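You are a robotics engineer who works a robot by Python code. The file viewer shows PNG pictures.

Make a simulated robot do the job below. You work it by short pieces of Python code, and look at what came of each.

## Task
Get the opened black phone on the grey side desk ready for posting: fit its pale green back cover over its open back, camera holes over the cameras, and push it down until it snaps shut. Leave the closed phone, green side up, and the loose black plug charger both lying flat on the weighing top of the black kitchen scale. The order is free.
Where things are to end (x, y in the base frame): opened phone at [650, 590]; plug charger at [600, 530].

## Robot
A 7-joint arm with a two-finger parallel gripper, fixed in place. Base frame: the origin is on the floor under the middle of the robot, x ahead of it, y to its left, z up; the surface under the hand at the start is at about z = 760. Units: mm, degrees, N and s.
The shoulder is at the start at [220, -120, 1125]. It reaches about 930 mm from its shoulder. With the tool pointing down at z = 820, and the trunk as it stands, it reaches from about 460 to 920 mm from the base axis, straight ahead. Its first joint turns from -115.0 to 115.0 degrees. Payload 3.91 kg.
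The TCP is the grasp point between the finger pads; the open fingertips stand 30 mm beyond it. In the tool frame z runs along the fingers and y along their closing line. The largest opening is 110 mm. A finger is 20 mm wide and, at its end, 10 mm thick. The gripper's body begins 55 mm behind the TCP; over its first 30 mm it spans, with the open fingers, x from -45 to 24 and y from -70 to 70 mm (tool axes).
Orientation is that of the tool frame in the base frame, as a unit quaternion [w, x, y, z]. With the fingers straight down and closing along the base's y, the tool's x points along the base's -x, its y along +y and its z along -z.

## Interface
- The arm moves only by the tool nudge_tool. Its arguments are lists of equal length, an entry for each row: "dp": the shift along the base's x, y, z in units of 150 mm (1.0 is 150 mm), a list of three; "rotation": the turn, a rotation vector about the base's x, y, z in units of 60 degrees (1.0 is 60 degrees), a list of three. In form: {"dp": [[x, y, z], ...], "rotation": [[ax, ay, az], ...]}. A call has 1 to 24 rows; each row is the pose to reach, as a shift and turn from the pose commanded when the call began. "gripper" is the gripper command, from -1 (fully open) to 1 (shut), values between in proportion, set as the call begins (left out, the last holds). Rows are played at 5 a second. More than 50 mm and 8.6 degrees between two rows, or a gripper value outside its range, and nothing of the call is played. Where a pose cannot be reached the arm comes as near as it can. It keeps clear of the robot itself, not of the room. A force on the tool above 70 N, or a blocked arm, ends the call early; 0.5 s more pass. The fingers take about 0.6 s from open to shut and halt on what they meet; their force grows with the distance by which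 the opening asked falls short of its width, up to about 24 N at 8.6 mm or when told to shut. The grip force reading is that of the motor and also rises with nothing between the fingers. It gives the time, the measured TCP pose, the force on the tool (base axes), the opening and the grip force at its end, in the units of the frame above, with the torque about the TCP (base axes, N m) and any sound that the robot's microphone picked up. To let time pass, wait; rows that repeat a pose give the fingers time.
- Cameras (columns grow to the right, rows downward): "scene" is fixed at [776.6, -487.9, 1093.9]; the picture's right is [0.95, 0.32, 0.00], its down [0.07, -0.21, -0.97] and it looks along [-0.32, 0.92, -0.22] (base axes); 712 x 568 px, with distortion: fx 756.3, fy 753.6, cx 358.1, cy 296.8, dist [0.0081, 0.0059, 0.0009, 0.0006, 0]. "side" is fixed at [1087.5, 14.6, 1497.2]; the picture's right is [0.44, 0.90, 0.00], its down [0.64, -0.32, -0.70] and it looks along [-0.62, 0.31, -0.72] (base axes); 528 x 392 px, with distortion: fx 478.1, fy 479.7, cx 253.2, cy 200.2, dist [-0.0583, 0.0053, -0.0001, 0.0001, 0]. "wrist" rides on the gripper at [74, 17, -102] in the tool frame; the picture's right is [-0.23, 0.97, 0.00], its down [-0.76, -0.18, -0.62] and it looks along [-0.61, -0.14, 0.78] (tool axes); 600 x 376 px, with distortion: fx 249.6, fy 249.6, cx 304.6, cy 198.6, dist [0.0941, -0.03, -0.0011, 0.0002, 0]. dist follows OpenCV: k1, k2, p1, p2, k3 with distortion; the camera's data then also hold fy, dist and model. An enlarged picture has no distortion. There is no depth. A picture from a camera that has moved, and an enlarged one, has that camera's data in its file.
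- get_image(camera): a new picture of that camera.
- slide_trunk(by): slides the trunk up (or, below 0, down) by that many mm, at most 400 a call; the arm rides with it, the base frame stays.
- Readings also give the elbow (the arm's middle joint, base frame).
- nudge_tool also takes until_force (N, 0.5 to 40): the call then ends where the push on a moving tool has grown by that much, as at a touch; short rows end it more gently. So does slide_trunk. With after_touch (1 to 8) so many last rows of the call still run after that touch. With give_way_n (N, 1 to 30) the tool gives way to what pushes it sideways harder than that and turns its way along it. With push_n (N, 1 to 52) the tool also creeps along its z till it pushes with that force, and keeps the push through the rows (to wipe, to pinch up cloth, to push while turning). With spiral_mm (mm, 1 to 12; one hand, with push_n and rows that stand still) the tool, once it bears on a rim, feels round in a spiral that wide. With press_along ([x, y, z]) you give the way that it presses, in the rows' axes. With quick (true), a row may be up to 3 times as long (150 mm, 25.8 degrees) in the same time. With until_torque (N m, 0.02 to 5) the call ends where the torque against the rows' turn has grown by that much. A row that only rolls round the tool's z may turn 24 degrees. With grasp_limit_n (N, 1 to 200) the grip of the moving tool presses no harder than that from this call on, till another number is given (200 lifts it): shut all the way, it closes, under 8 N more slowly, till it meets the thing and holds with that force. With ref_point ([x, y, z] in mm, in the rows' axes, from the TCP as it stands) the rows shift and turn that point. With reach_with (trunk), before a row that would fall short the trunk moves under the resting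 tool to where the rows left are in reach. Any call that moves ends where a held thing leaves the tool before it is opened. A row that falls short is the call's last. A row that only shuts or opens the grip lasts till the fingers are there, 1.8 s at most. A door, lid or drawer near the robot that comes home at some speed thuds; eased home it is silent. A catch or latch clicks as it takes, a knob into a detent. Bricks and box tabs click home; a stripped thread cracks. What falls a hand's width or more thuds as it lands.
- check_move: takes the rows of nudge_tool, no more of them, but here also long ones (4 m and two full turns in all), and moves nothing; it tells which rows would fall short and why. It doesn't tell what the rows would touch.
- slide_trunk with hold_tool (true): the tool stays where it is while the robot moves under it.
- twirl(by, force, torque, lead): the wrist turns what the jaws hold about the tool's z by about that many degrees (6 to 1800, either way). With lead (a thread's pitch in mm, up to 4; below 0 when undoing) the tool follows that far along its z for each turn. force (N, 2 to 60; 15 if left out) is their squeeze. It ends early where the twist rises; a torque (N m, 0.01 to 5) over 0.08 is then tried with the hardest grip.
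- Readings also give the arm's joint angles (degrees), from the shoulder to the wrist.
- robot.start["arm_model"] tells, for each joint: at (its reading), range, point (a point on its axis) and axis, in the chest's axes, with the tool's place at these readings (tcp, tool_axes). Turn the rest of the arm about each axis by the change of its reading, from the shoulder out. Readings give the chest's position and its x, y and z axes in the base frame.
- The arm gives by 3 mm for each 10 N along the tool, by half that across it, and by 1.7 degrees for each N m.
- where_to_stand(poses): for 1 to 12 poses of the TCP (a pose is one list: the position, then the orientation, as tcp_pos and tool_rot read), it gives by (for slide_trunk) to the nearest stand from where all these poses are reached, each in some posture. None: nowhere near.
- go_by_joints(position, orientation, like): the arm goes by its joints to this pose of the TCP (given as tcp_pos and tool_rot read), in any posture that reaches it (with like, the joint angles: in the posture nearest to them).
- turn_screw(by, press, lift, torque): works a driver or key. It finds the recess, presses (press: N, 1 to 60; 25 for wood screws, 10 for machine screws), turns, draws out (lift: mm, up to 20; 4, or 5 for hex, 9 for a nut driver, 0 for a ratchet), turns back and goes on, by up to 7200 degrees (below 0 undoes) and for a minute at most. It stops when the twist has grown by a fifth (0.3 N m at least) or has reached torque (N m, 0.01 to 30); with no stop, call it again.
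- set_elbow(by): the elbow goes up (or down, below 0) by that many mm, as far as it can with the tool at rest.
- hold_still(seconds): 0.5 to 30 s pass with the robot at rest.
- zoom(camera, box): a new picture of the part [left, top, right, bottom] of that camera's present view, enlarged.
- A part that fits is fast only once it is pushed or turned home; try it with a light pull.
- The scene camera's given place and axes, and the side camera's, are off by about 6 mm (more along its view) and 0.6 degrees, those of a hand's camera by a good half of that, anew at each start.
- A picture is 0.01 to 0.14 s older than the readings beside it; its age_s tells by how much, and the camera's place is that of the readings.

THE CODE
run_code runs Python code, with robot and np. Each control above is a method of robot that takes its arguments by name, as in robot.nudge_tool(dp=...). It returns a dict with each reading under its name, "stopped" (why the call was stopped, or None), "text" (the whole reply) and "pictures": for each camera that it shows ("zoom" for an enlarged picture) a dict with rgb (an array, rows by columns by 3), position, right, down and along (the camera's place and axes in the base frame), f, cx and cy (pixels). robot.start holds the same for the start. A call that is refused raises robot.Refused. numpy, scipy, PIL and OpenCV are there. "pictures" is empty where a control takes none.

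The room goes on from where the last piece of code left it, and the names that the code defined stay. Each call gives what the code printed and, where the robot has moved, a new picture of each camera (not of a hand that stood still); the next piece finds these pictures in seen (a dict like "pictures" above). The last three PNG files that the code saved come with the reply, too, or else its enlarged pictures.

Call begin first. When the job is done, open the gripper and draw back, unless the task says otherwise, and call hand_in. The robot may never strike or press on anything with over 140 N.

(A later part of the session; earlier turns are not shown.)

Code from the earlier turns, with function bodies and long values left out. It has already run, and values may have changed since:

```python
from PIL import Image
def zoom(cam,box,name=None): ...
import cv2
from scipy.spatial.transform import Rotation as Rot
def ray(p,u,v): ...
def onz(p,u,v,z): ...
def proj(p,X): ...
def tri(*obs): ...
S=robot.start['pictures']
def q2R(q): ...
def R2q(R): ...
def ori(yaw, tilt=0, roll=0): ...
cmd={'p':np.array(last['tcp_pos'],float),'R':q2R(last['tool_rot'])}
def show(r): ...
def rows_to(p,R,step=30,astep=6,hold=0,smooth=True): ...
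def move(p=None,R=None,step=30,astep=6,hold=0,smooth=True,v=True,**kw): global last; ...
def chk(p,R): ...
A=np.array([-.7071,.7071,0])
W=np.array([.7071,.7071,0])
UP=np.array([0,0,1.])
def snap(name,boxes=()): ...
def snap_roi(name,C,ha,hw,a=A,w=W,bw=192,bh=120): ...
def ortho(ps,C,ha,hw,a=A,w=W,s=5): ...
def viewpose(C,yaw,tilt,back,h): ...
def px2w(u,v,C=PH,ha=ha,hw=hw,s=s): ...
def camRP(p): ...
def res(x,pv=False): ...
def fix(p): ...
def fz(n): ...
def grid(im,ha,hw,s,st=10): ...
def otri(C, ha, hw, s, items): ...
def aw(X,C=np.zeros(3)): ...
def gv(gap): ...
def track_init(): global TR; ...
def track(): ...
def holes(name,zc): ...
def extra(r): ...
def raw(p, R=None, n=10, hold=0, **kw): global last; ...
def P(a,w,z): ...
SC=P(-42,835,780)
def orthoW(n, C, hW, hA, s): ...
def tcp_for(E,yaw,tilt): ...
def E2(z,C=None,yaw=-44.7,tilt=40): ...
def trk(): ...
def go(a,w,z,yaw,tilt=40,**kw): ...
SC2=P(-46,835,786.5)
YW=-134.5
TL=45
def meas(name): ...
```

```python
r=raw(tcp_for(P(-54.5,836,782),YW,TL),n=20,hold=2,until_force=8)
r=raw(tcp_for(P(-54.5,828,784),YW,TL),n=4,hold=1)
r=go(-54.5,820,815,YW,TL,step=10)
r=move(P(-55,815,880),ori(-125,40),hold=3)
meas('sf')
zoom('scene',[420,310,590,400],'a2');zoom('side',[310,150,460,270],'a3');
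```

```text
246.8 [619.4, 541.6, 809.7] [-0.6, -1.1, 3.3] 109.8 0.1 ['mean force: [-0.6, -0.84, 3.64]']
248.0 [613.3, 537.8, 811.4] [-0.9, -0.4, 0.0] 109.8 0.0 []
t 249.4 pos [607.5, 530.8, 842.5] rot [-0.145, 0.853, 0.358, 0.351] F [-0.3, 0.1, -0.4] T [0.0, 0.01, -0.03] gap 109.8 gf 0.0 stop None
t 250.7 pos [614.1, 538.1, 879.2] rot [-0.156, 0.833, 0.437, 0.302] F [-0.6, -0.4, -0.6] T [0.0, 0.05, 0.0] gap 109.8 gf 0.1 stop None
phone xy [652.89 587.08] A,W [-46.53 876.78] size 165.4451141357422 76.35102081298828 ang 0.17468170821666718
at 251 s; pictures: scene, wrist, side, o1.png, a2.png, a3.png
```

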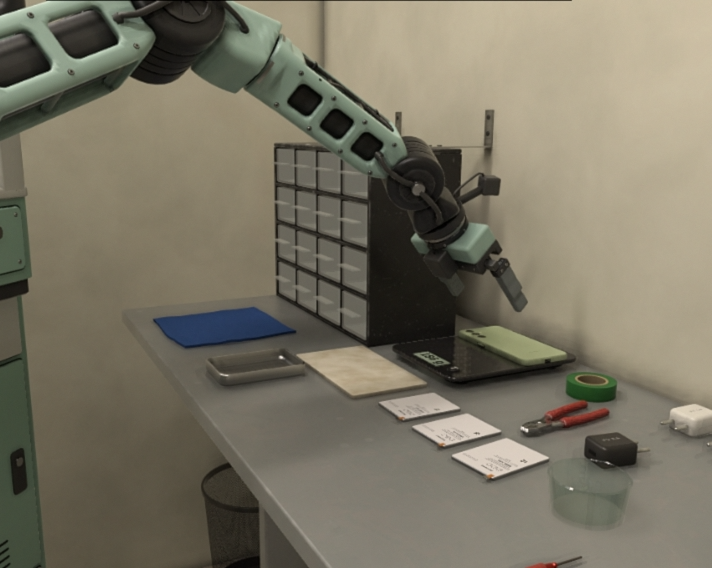

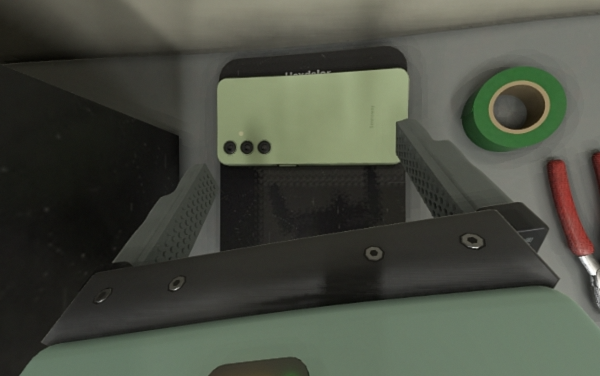

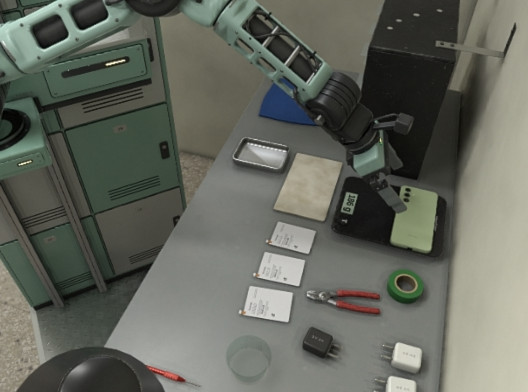

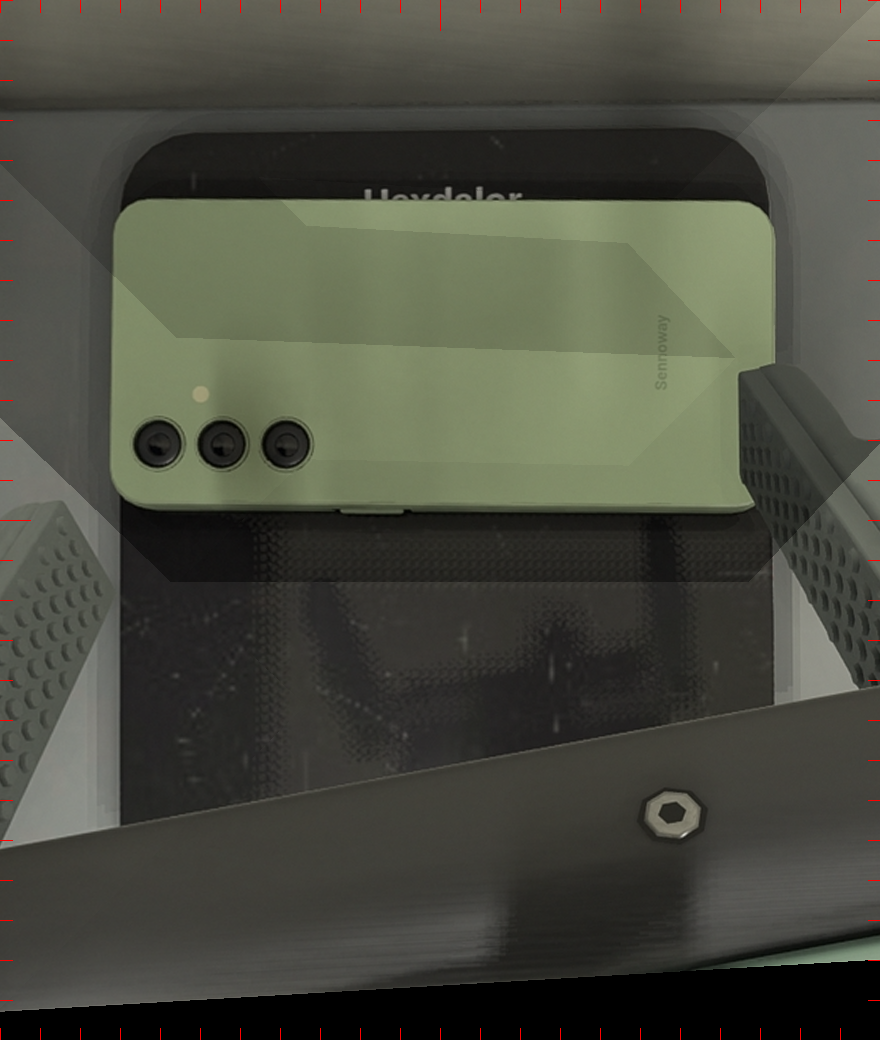

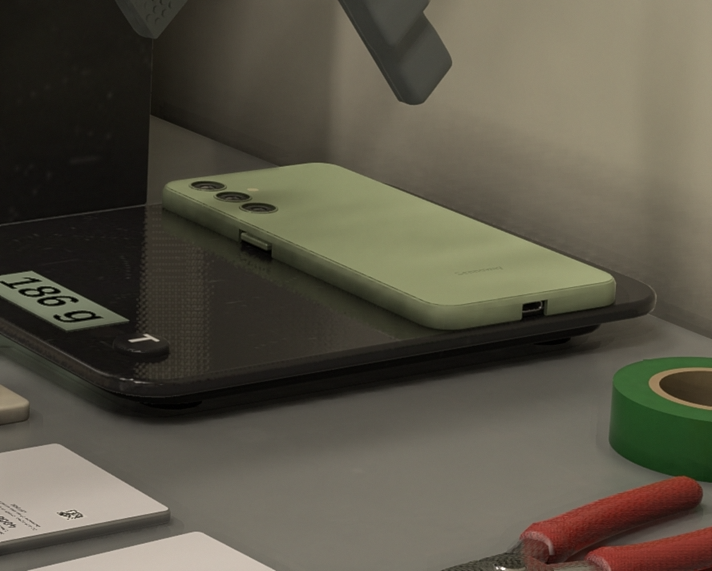

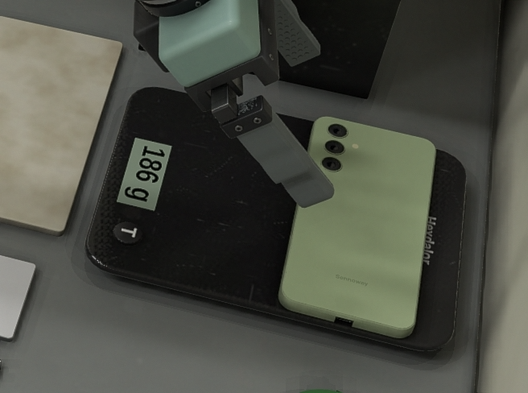

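```python
def xdir(yaw): return Rot.from_euler('z',yaw,degrees=True).apply([-1,0,0])
GC=P(-369,755.2,0);GY=-144;GT=25
def G2(z,C=None,yaw=None):
    C=GC if C is None else C;yaw=GY if yaw is None else yaw
    return tcp_for(C-5*xdir(yaw)+z*UP,yaw,GT)
move(P(-200,760,900),ori(-133,32),gripper=gv(62))
chk(G2(763),ori(GY,GT))
r=move(G2(830),ori(GY,GT),hold=1)
r=move(G2(797),ori(GY,GT),hold=3,step=10);print(r['joint angles'],r['elbow'])
a_=xdir(GY);w_=np.cross(a_,UP)
snap_roi('gc',GC+784*UP,50,50,bw=160,bh=100)
Image.fromarray(grid(ortho(fz('gc'),GC+783*UP,50,55,a=a_,w=w_,s=6),50,55,6)).save('o1.png')
zoom('scene',[520,340,712,530],'a1');
```

```text
t 252.7 pos [678.3, 395.8, 899.4] rot [-0.111, 0.881, 0.385, 0.252] F [-0.5, -0.1, -0.5] T [0.0, 0.04, 0.01] gap 62.1 gf 0.0 stop None
every row is in reach
t 255.2 pos [787.5, 267.3, 859.9] rot [-0.066, 0.928, 0.304, 0.205] F [-0.5, 0.4, 0.1] T [-0.02, 0.02, 0.02] gap 62.1 gf 0.0 stop None
t 256.8 pos [786.5, 267.0, 827.6] rot [-0.066, 0.928, 0.304, 0.205] F [0.2, 0.6, -0.3] T [0.01, 0.01, -0.02] gap 62.1 gf 0.1 stop None
[-51.4, 59.3, -29.2, 80.3, 55.3, 27.8, 138.3] [449.9, 138.7, 1209.5]
at 257 s; pictures: scene, wrist, side, o1.png, a1.png
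```

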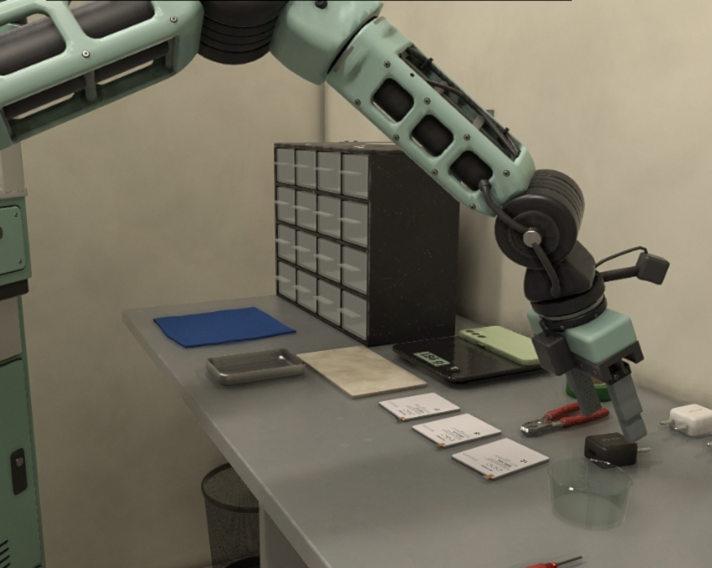

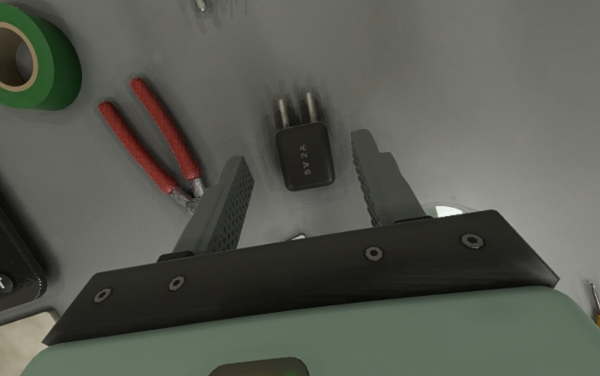

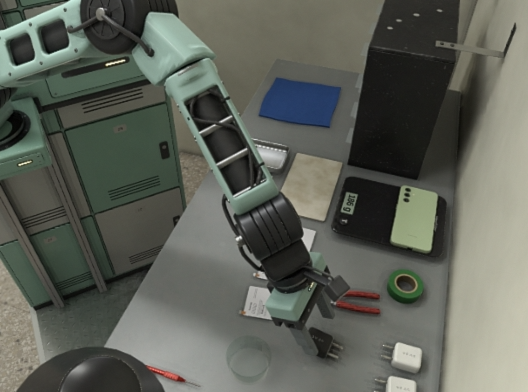

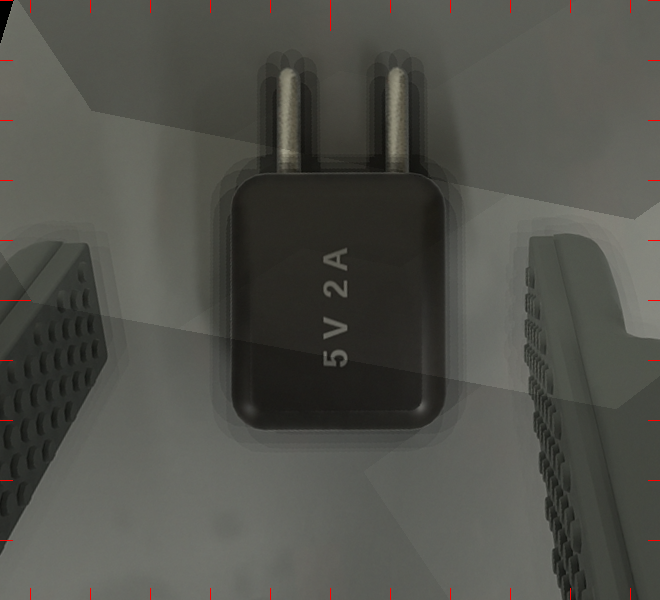

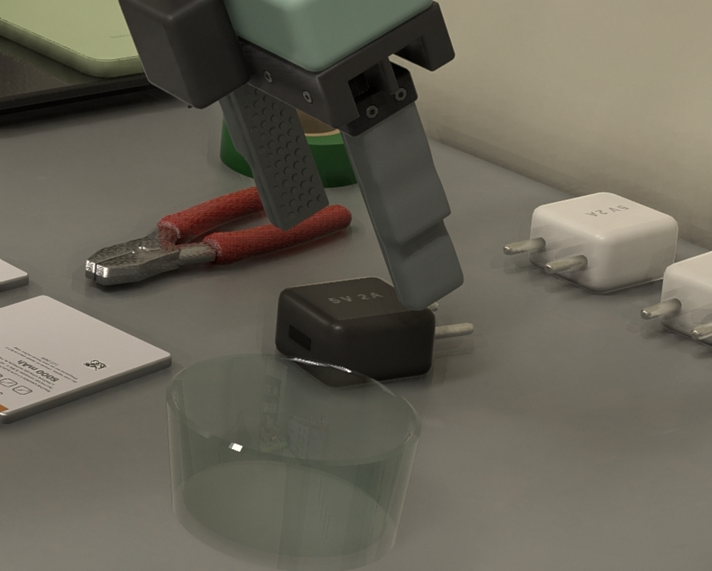

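```python
GC=GC+1.2*w_
r=raw(G2(765),n=14,hold=2,until_force=4);assert not r['stopped']
r=raw(cmd['p'],n=1,hold=9,gripper=1,grasp_limit_n=16)
zoom('scene',[520,340,712,530],'a1')
r=raw(G2(772),n=7,hold=3)
r=robot.hold_still(seconds=1.5);print(r['finger_gap'],r['grasp_force'],extra(r))
zoom('scene',[520,340,712,530],'a2');
```

```text
260.2 [788.2, 266.4, 794.9] [-0.1, 0.6, -0.1] 62.1 0.0 ['mean force: [-0.16, 0.14, -0.52]']
263.6 [788.0, 266.2, 794.8] [0.0, -0.7, 0.2] 35.4 14.0 ['mean force: [-0.1, 0.23, 0.3]']
265.7 [787.7, 265.7, 801.0] [-0.2, 0.6, -0.4] 35.4 15.0 ['mean force: [-0.18, -0.15, -0.27]']
35.4 13.4 ['mean force: [0.08, 0.03, -0.61]']
at 267 s; pictures: scene, wrist, side, a1.png, a2.png
```

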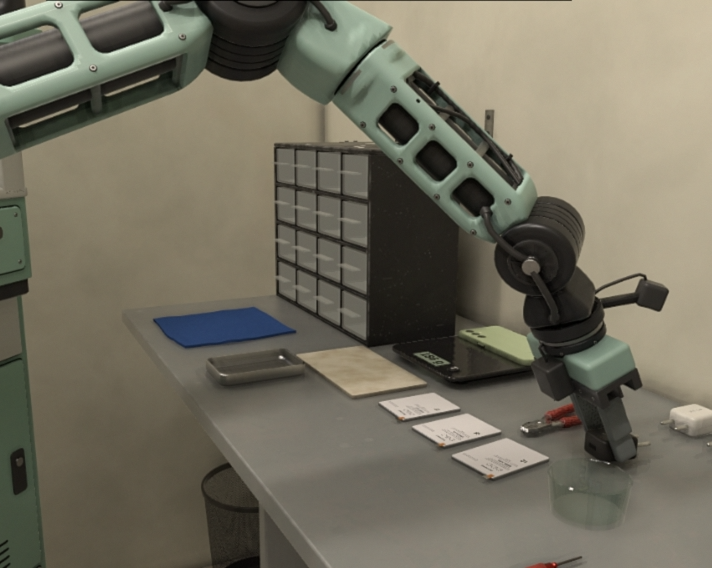

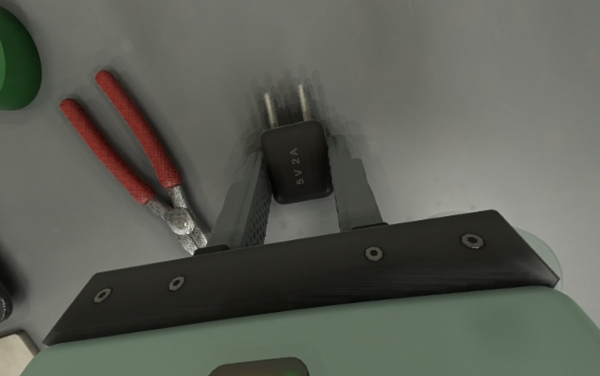

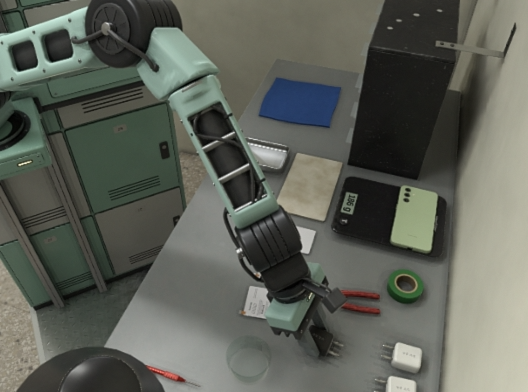

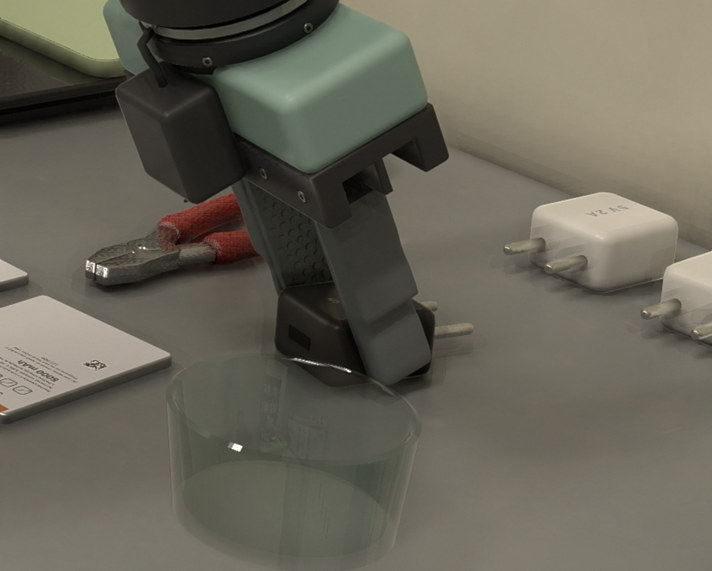

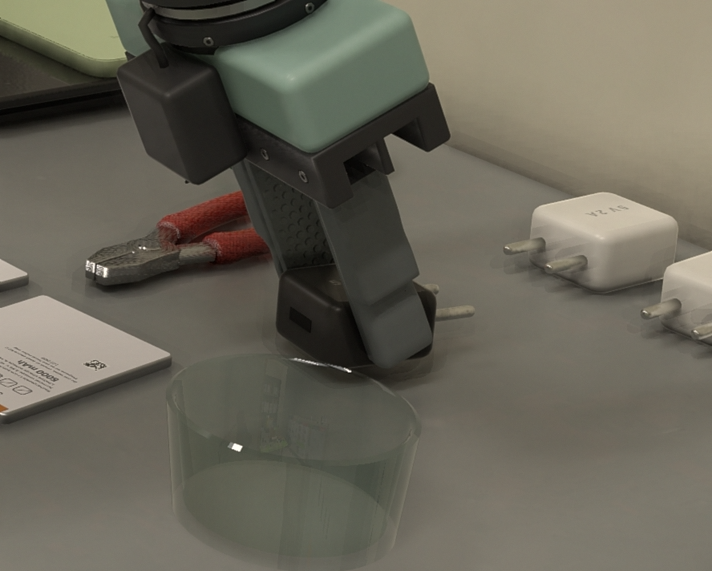

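```python
CT=P(-52,797.5,0);TY=-75
r=move(G2(806),step=5,hold=1);assert r['grasp_force']>8
r=move(G2(806,P(-260,765,0),-122),ori(-122,GT),step=9,hold=0);assert r['grasp_force']>8 and not r['stopped']
r=move(G2(806,P(-150,785,0),-98),ori(-98,GT),step=9,hold=0);assert r['grasp_force']>8 and not r['stopped']
chk(G2(781,CT,TY),ori(TY,GT))
r=move(G2(803,CT,TY),ori(TY,GT),step=9,hold=2);assert r['grasp_force']>8 and not r['stopped']
r=move(G2(790,CT,TY),step=3,hold=2);print(r['joint angles'],r['elbow'])
zoom('scene',[380,290,590,400],'a1');zoom('side',[310,150,460,270],'a3');
```

```text
t 269.7 pos [786.0, 266.8, 835.9] rot [-0.067, 0.929, 0.301, 0.204] F [-0.2, 0.7, -0.2] T [0.01, -0.02, 0.02] gap 35.4 gf 14.9 stop None
t 273.7 pos [719.8, 349.5, 835.2] rot [-0.102, 0.855, 0.474, 0.187] F [0.1, -0.3, -1.0] T [0.0, -0.01, -0.02] gap 35.4 gf 14.3 stop None
t 277.7 pos [658.8, 439.8, 836.3] rot [-0.14, 0.738, 0.64, 0.163] F [1.5, -0.3, 0.1] T [0.0, -0.04, 0.04] gap 35.4 gf 14.4 stop None
every row is in reach
t 281.5 pos [602.1, 518.2, 833.0] rot [-0.168, 0.594, 0.776, 0.131] F [0.2, 0.5, -0.5] T [0.03, -0.01, 0.03] gap 35.4 gf 14.4 stop None
t 283.4 pos [601.3, 519.2, 819.7] rot [-0.169, 0.594, 0.775, 0.132] F [0.0, 0.5, -1.0] T [0.0, 0.05, 0.01] gap 35.4 gf 14.1 stop None
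[-58.5, 70.6, -11.5, 48.7, 39.0, 50.3, 108.5] [422.1, 193.7, 1136.9]
at 283 s; pictures: scene, wrist, side, a1.png, a3.png
```

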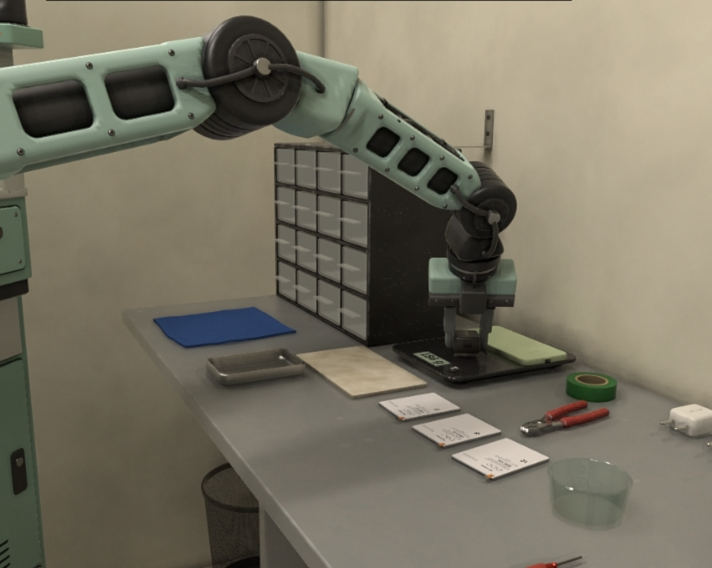

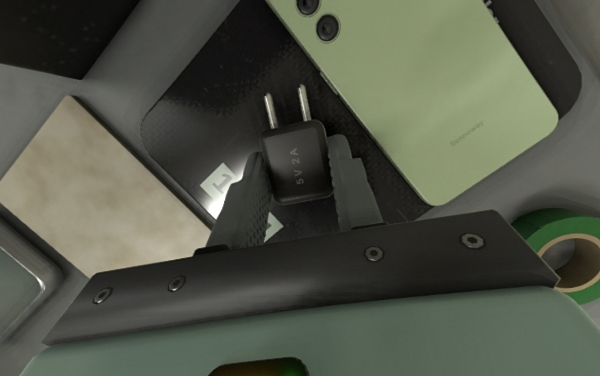

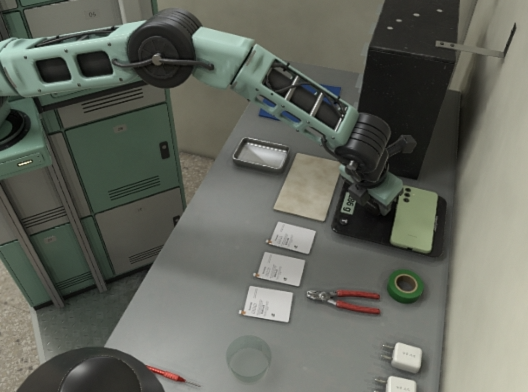

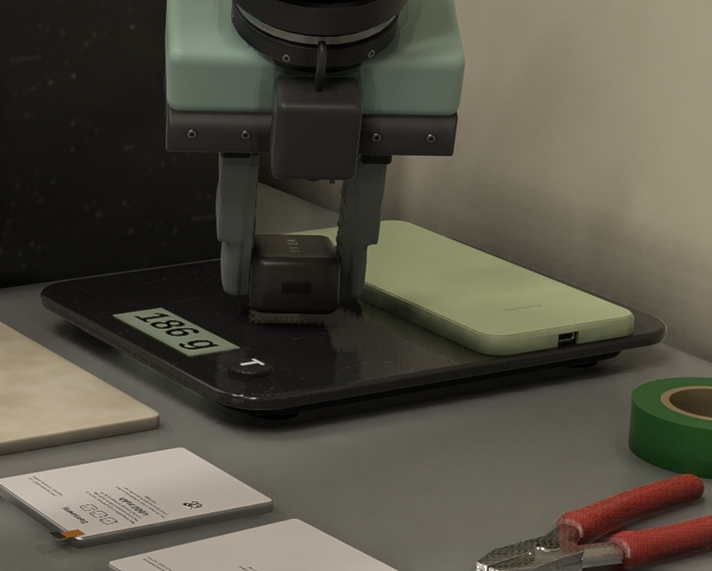

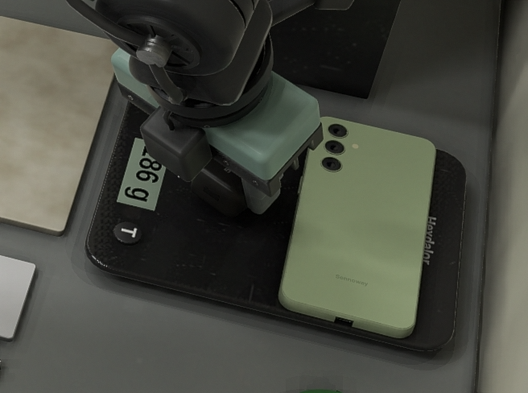

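```python
raw(G2(785,CT,TY),n=5,hold=2)
z=785
while z>777:
    z-=1.0
    r=raw(G2(z,CT,TY),n=2,hold=4)
    fzv=eval([l for l in extra(r) if l.startswith('mean force')][0].split(':')[1])[2]
    if fzv>0.5 or r['stopped']: break
print(z)
assert fzv>0.5
raw(cmd['p'],n=1,hold=6,gripper=gv(45))
zoom('scene',[380,290,590,400],'a1')
move(G2(830,CT,TY),step=6,hold=1)
move(P(-70,780,880),ori(-100,33))
r=move(P(-55,795,880),ori(-125,38),hold=3,gripper=-1)
meas('sg')
zoom('scene',[380,290,590,400],'a2');
```

```text
284.9 [601.1, 519.3, 815.4] [0.3, -0.6, -0.3] 35.4 14.3 ['mean force: [-0.03, 0.29, -0.4]']
286.2 [602.6, 518.9, 814.4] [-1.5, 0.2, -0.1] 35.4 14.6 ['mean force: [0.07, 0.2, -0.62]']
287.5 [601.0, 519.2, 813.5] [0.5, 0.9, -0.1] 35.4 14.2 ['mean force: [0.07, -0.1, -0.11]']
288.8 [600.9, 519.2, 813.4] [0.2, 1.2, 2.4] 35.4 14.2 ['mean force: [0.37, 0.26, 2.12]']
782.0
290.6 [602.7, 517.8, 812.1] [0.9, -0.2, 0.4] 45.2 0.0 ['mean force: [-0.03, -0.01, 0.8]']
t 293.3 pos [601.8, 519.6, 860.6] rot [-0.169, 0.595, 0.775, 0.131] F [0.5, -0.3, 0.6] T [-0.01, -0.02, -0.02] gap 45.2 gf 0.0 stop None
t 295.0 pos [599.0, 503.3, 880.0] rot [-0.18, 0.734, 0.618, 0.219] F [-0.3, 0.6, 0.5] T [0.04, -0.01, 0.0] gap 45.2 gf 0.0 stop None
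t 297.1 pos [600.1, 524.4, 879.3] rot [-0.149, 0.839, 0.438, 0.288] F [-0.4, -0.5, 0.3] T [-0.02, 0.02, 0.01] gap 109.6 gf 0.0 stop None
phone xy [653.76 586.86] A,W [-47.3  877.24] size 165.27557373046875 76.12281799316406 ang 0.43405067920684814
at 297 s; pictures: scene, wrist, side, a1.png, o1.png, a2.png
```

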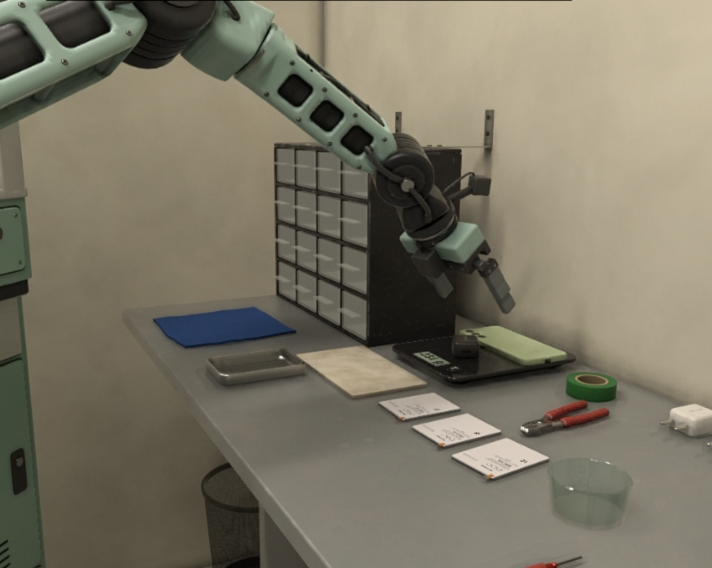

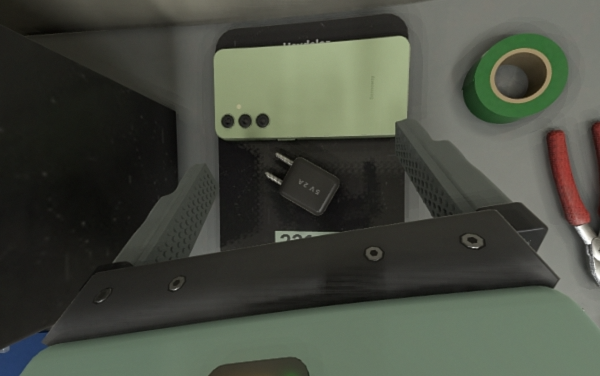

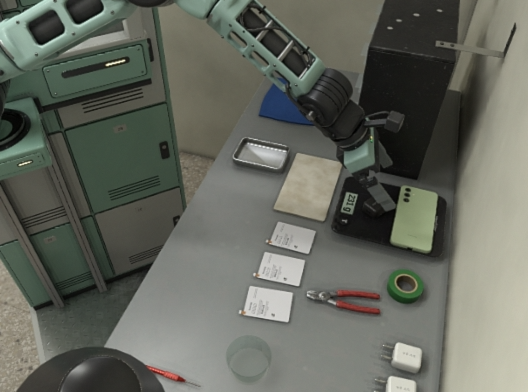

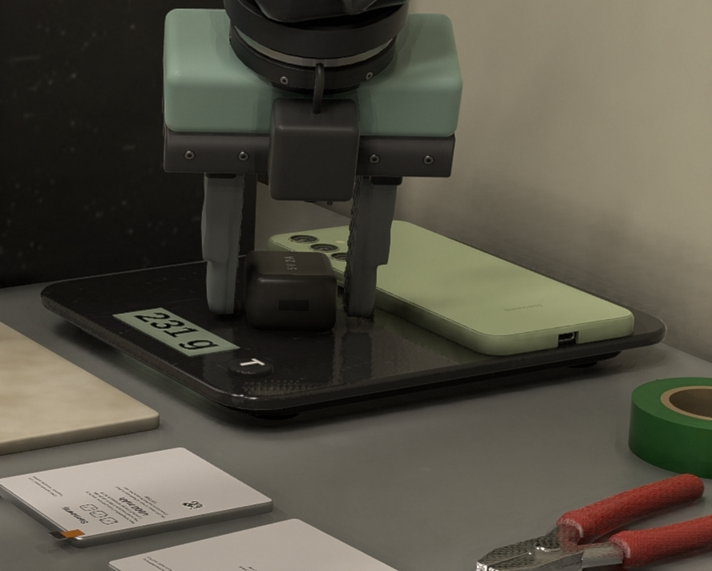

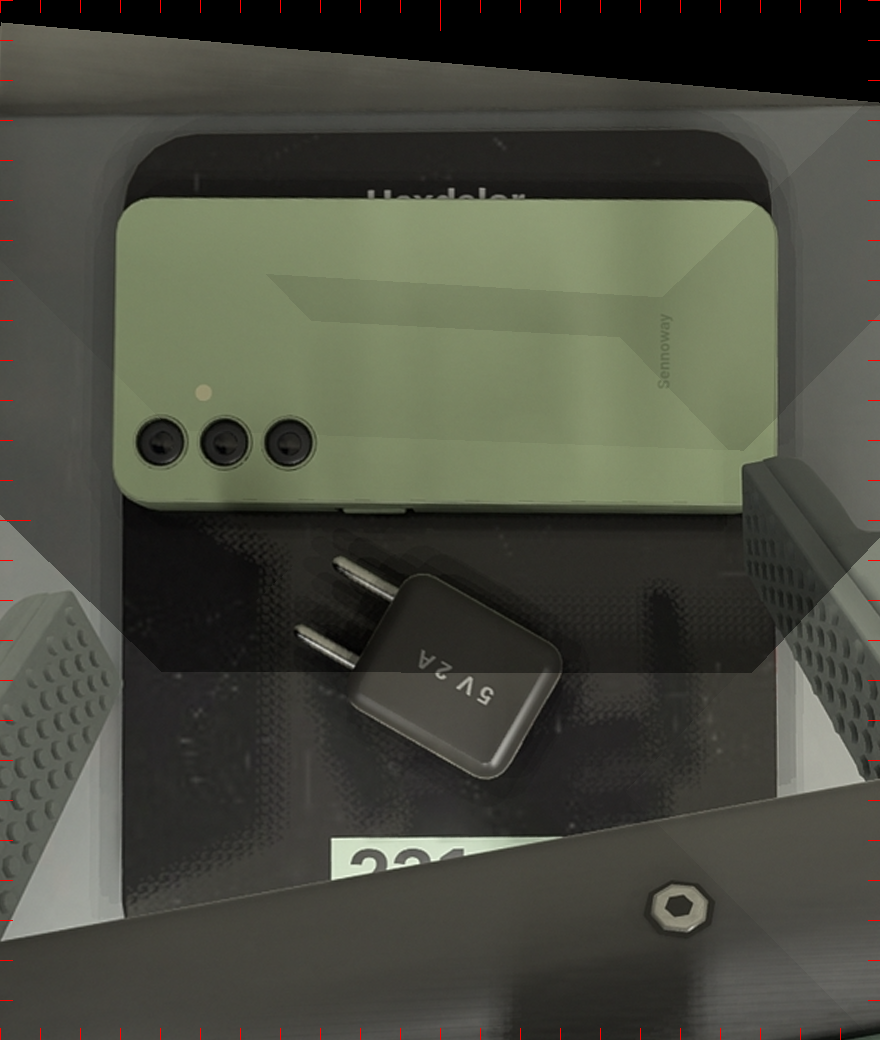

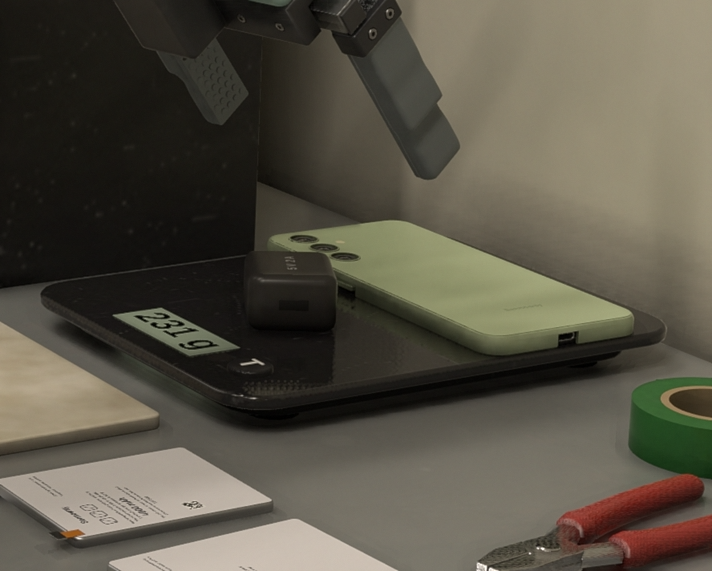

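```python
print('charger xy',P(-50,796,0)[:2])
move(P(-120,640,950),ori(-100,22))
r=move(P(-130,470,1000),ori(-50,0),hold=2)
r=robot.hold_still(seconds=2);show(r)
a=robot.get_image(camera='side')['pictures']['side']['rgb'];b=robot.get_image(camera='scene')['pictures']['scene']['rgb']
Image.fromarray(np.hstack([S['side']['rgb'],a])).resize((1584,588)).save('o1.png')
Image.fromarray(np.hstack([S['scene']['rgb'][250:],b[250:]])).save('o2.png')
zoom('side',[310,150,460,270],'a3');
```

```text
charger xy [598.21 527.5 ]
t 299.7 pos [536.1, 367.6, 948.6] rot [-0.121, 0.752, 0.631, 0.147] F [-0.2, 0.3, -0.8] T [-0.01, 0.01, 0.02] gap 109.6 gf 0.0 stop None
t 303.4 pos [424.7, 241.3, 999.0] rot [0.0, 0.419, 0.908, 0.003] F [0.0, -0.3, 0.6] T [0.01, 0.03, 0.0] gap 109.6 gf 0.0 stop None
t 305.4 pos [424.7, 241.3, 998.9] rot [0.001, 0.42, 0.907, 0.002] F [-0.3, -0.6, 1.2] T [-0.01, -0.02, 0.0] gap 109.6 gf 0.1 stop None
at 305 s; pictures: scene, wrist, side, o1.png, o2.png, a3.png
```

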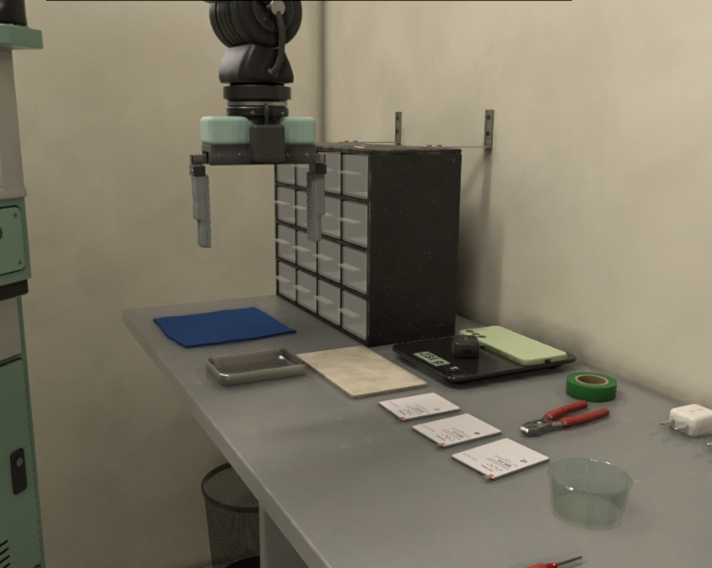

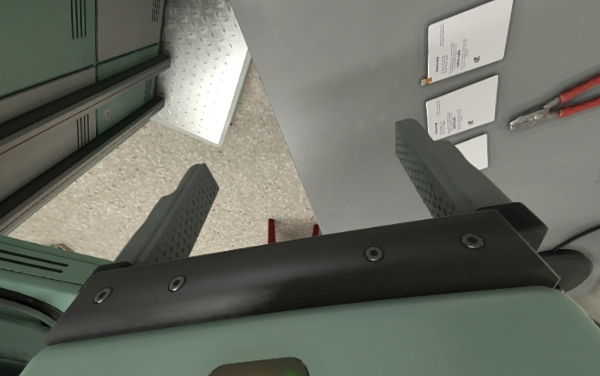

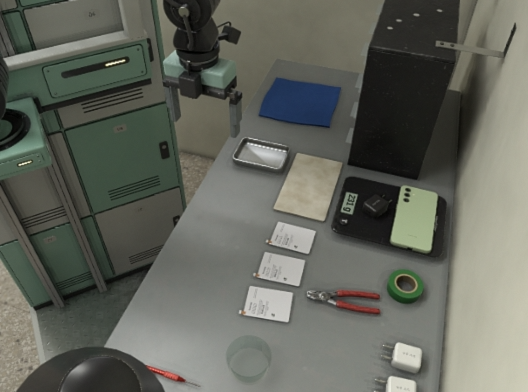

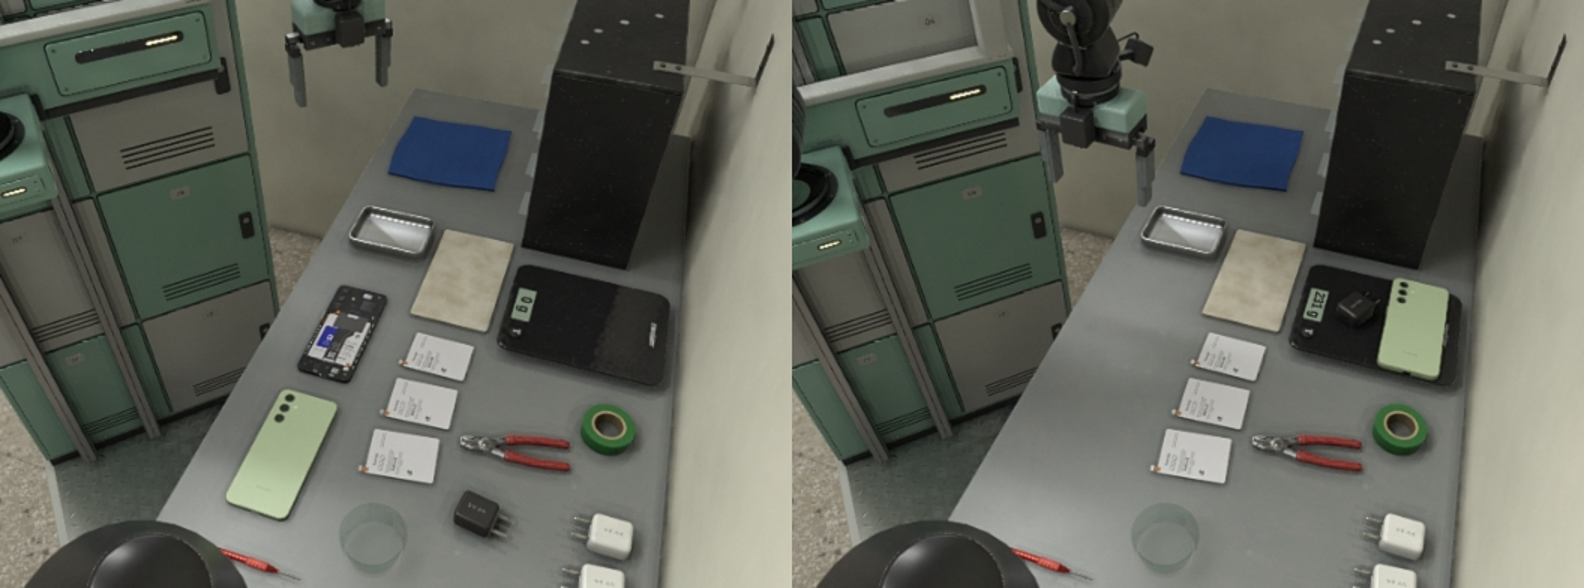

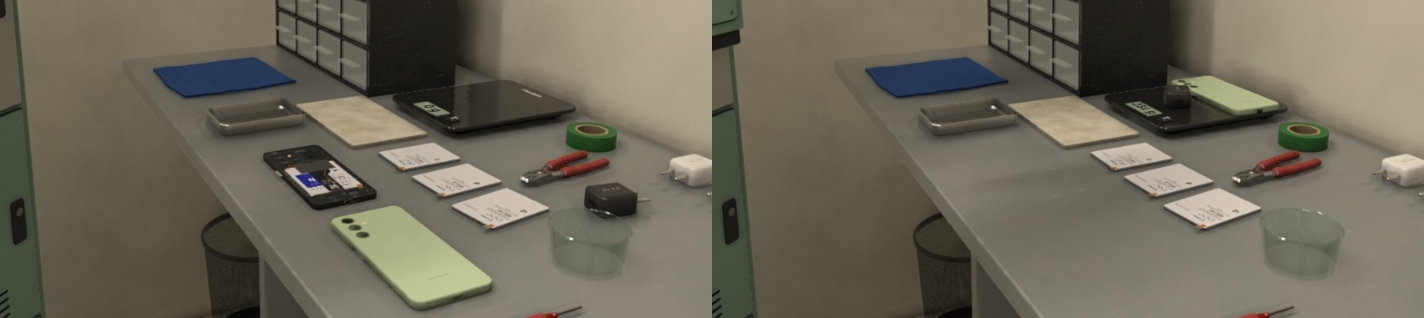

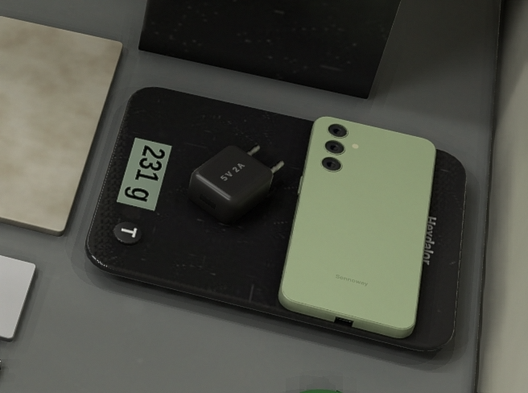

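Request:
hand_in()

```text
Handed in.
```

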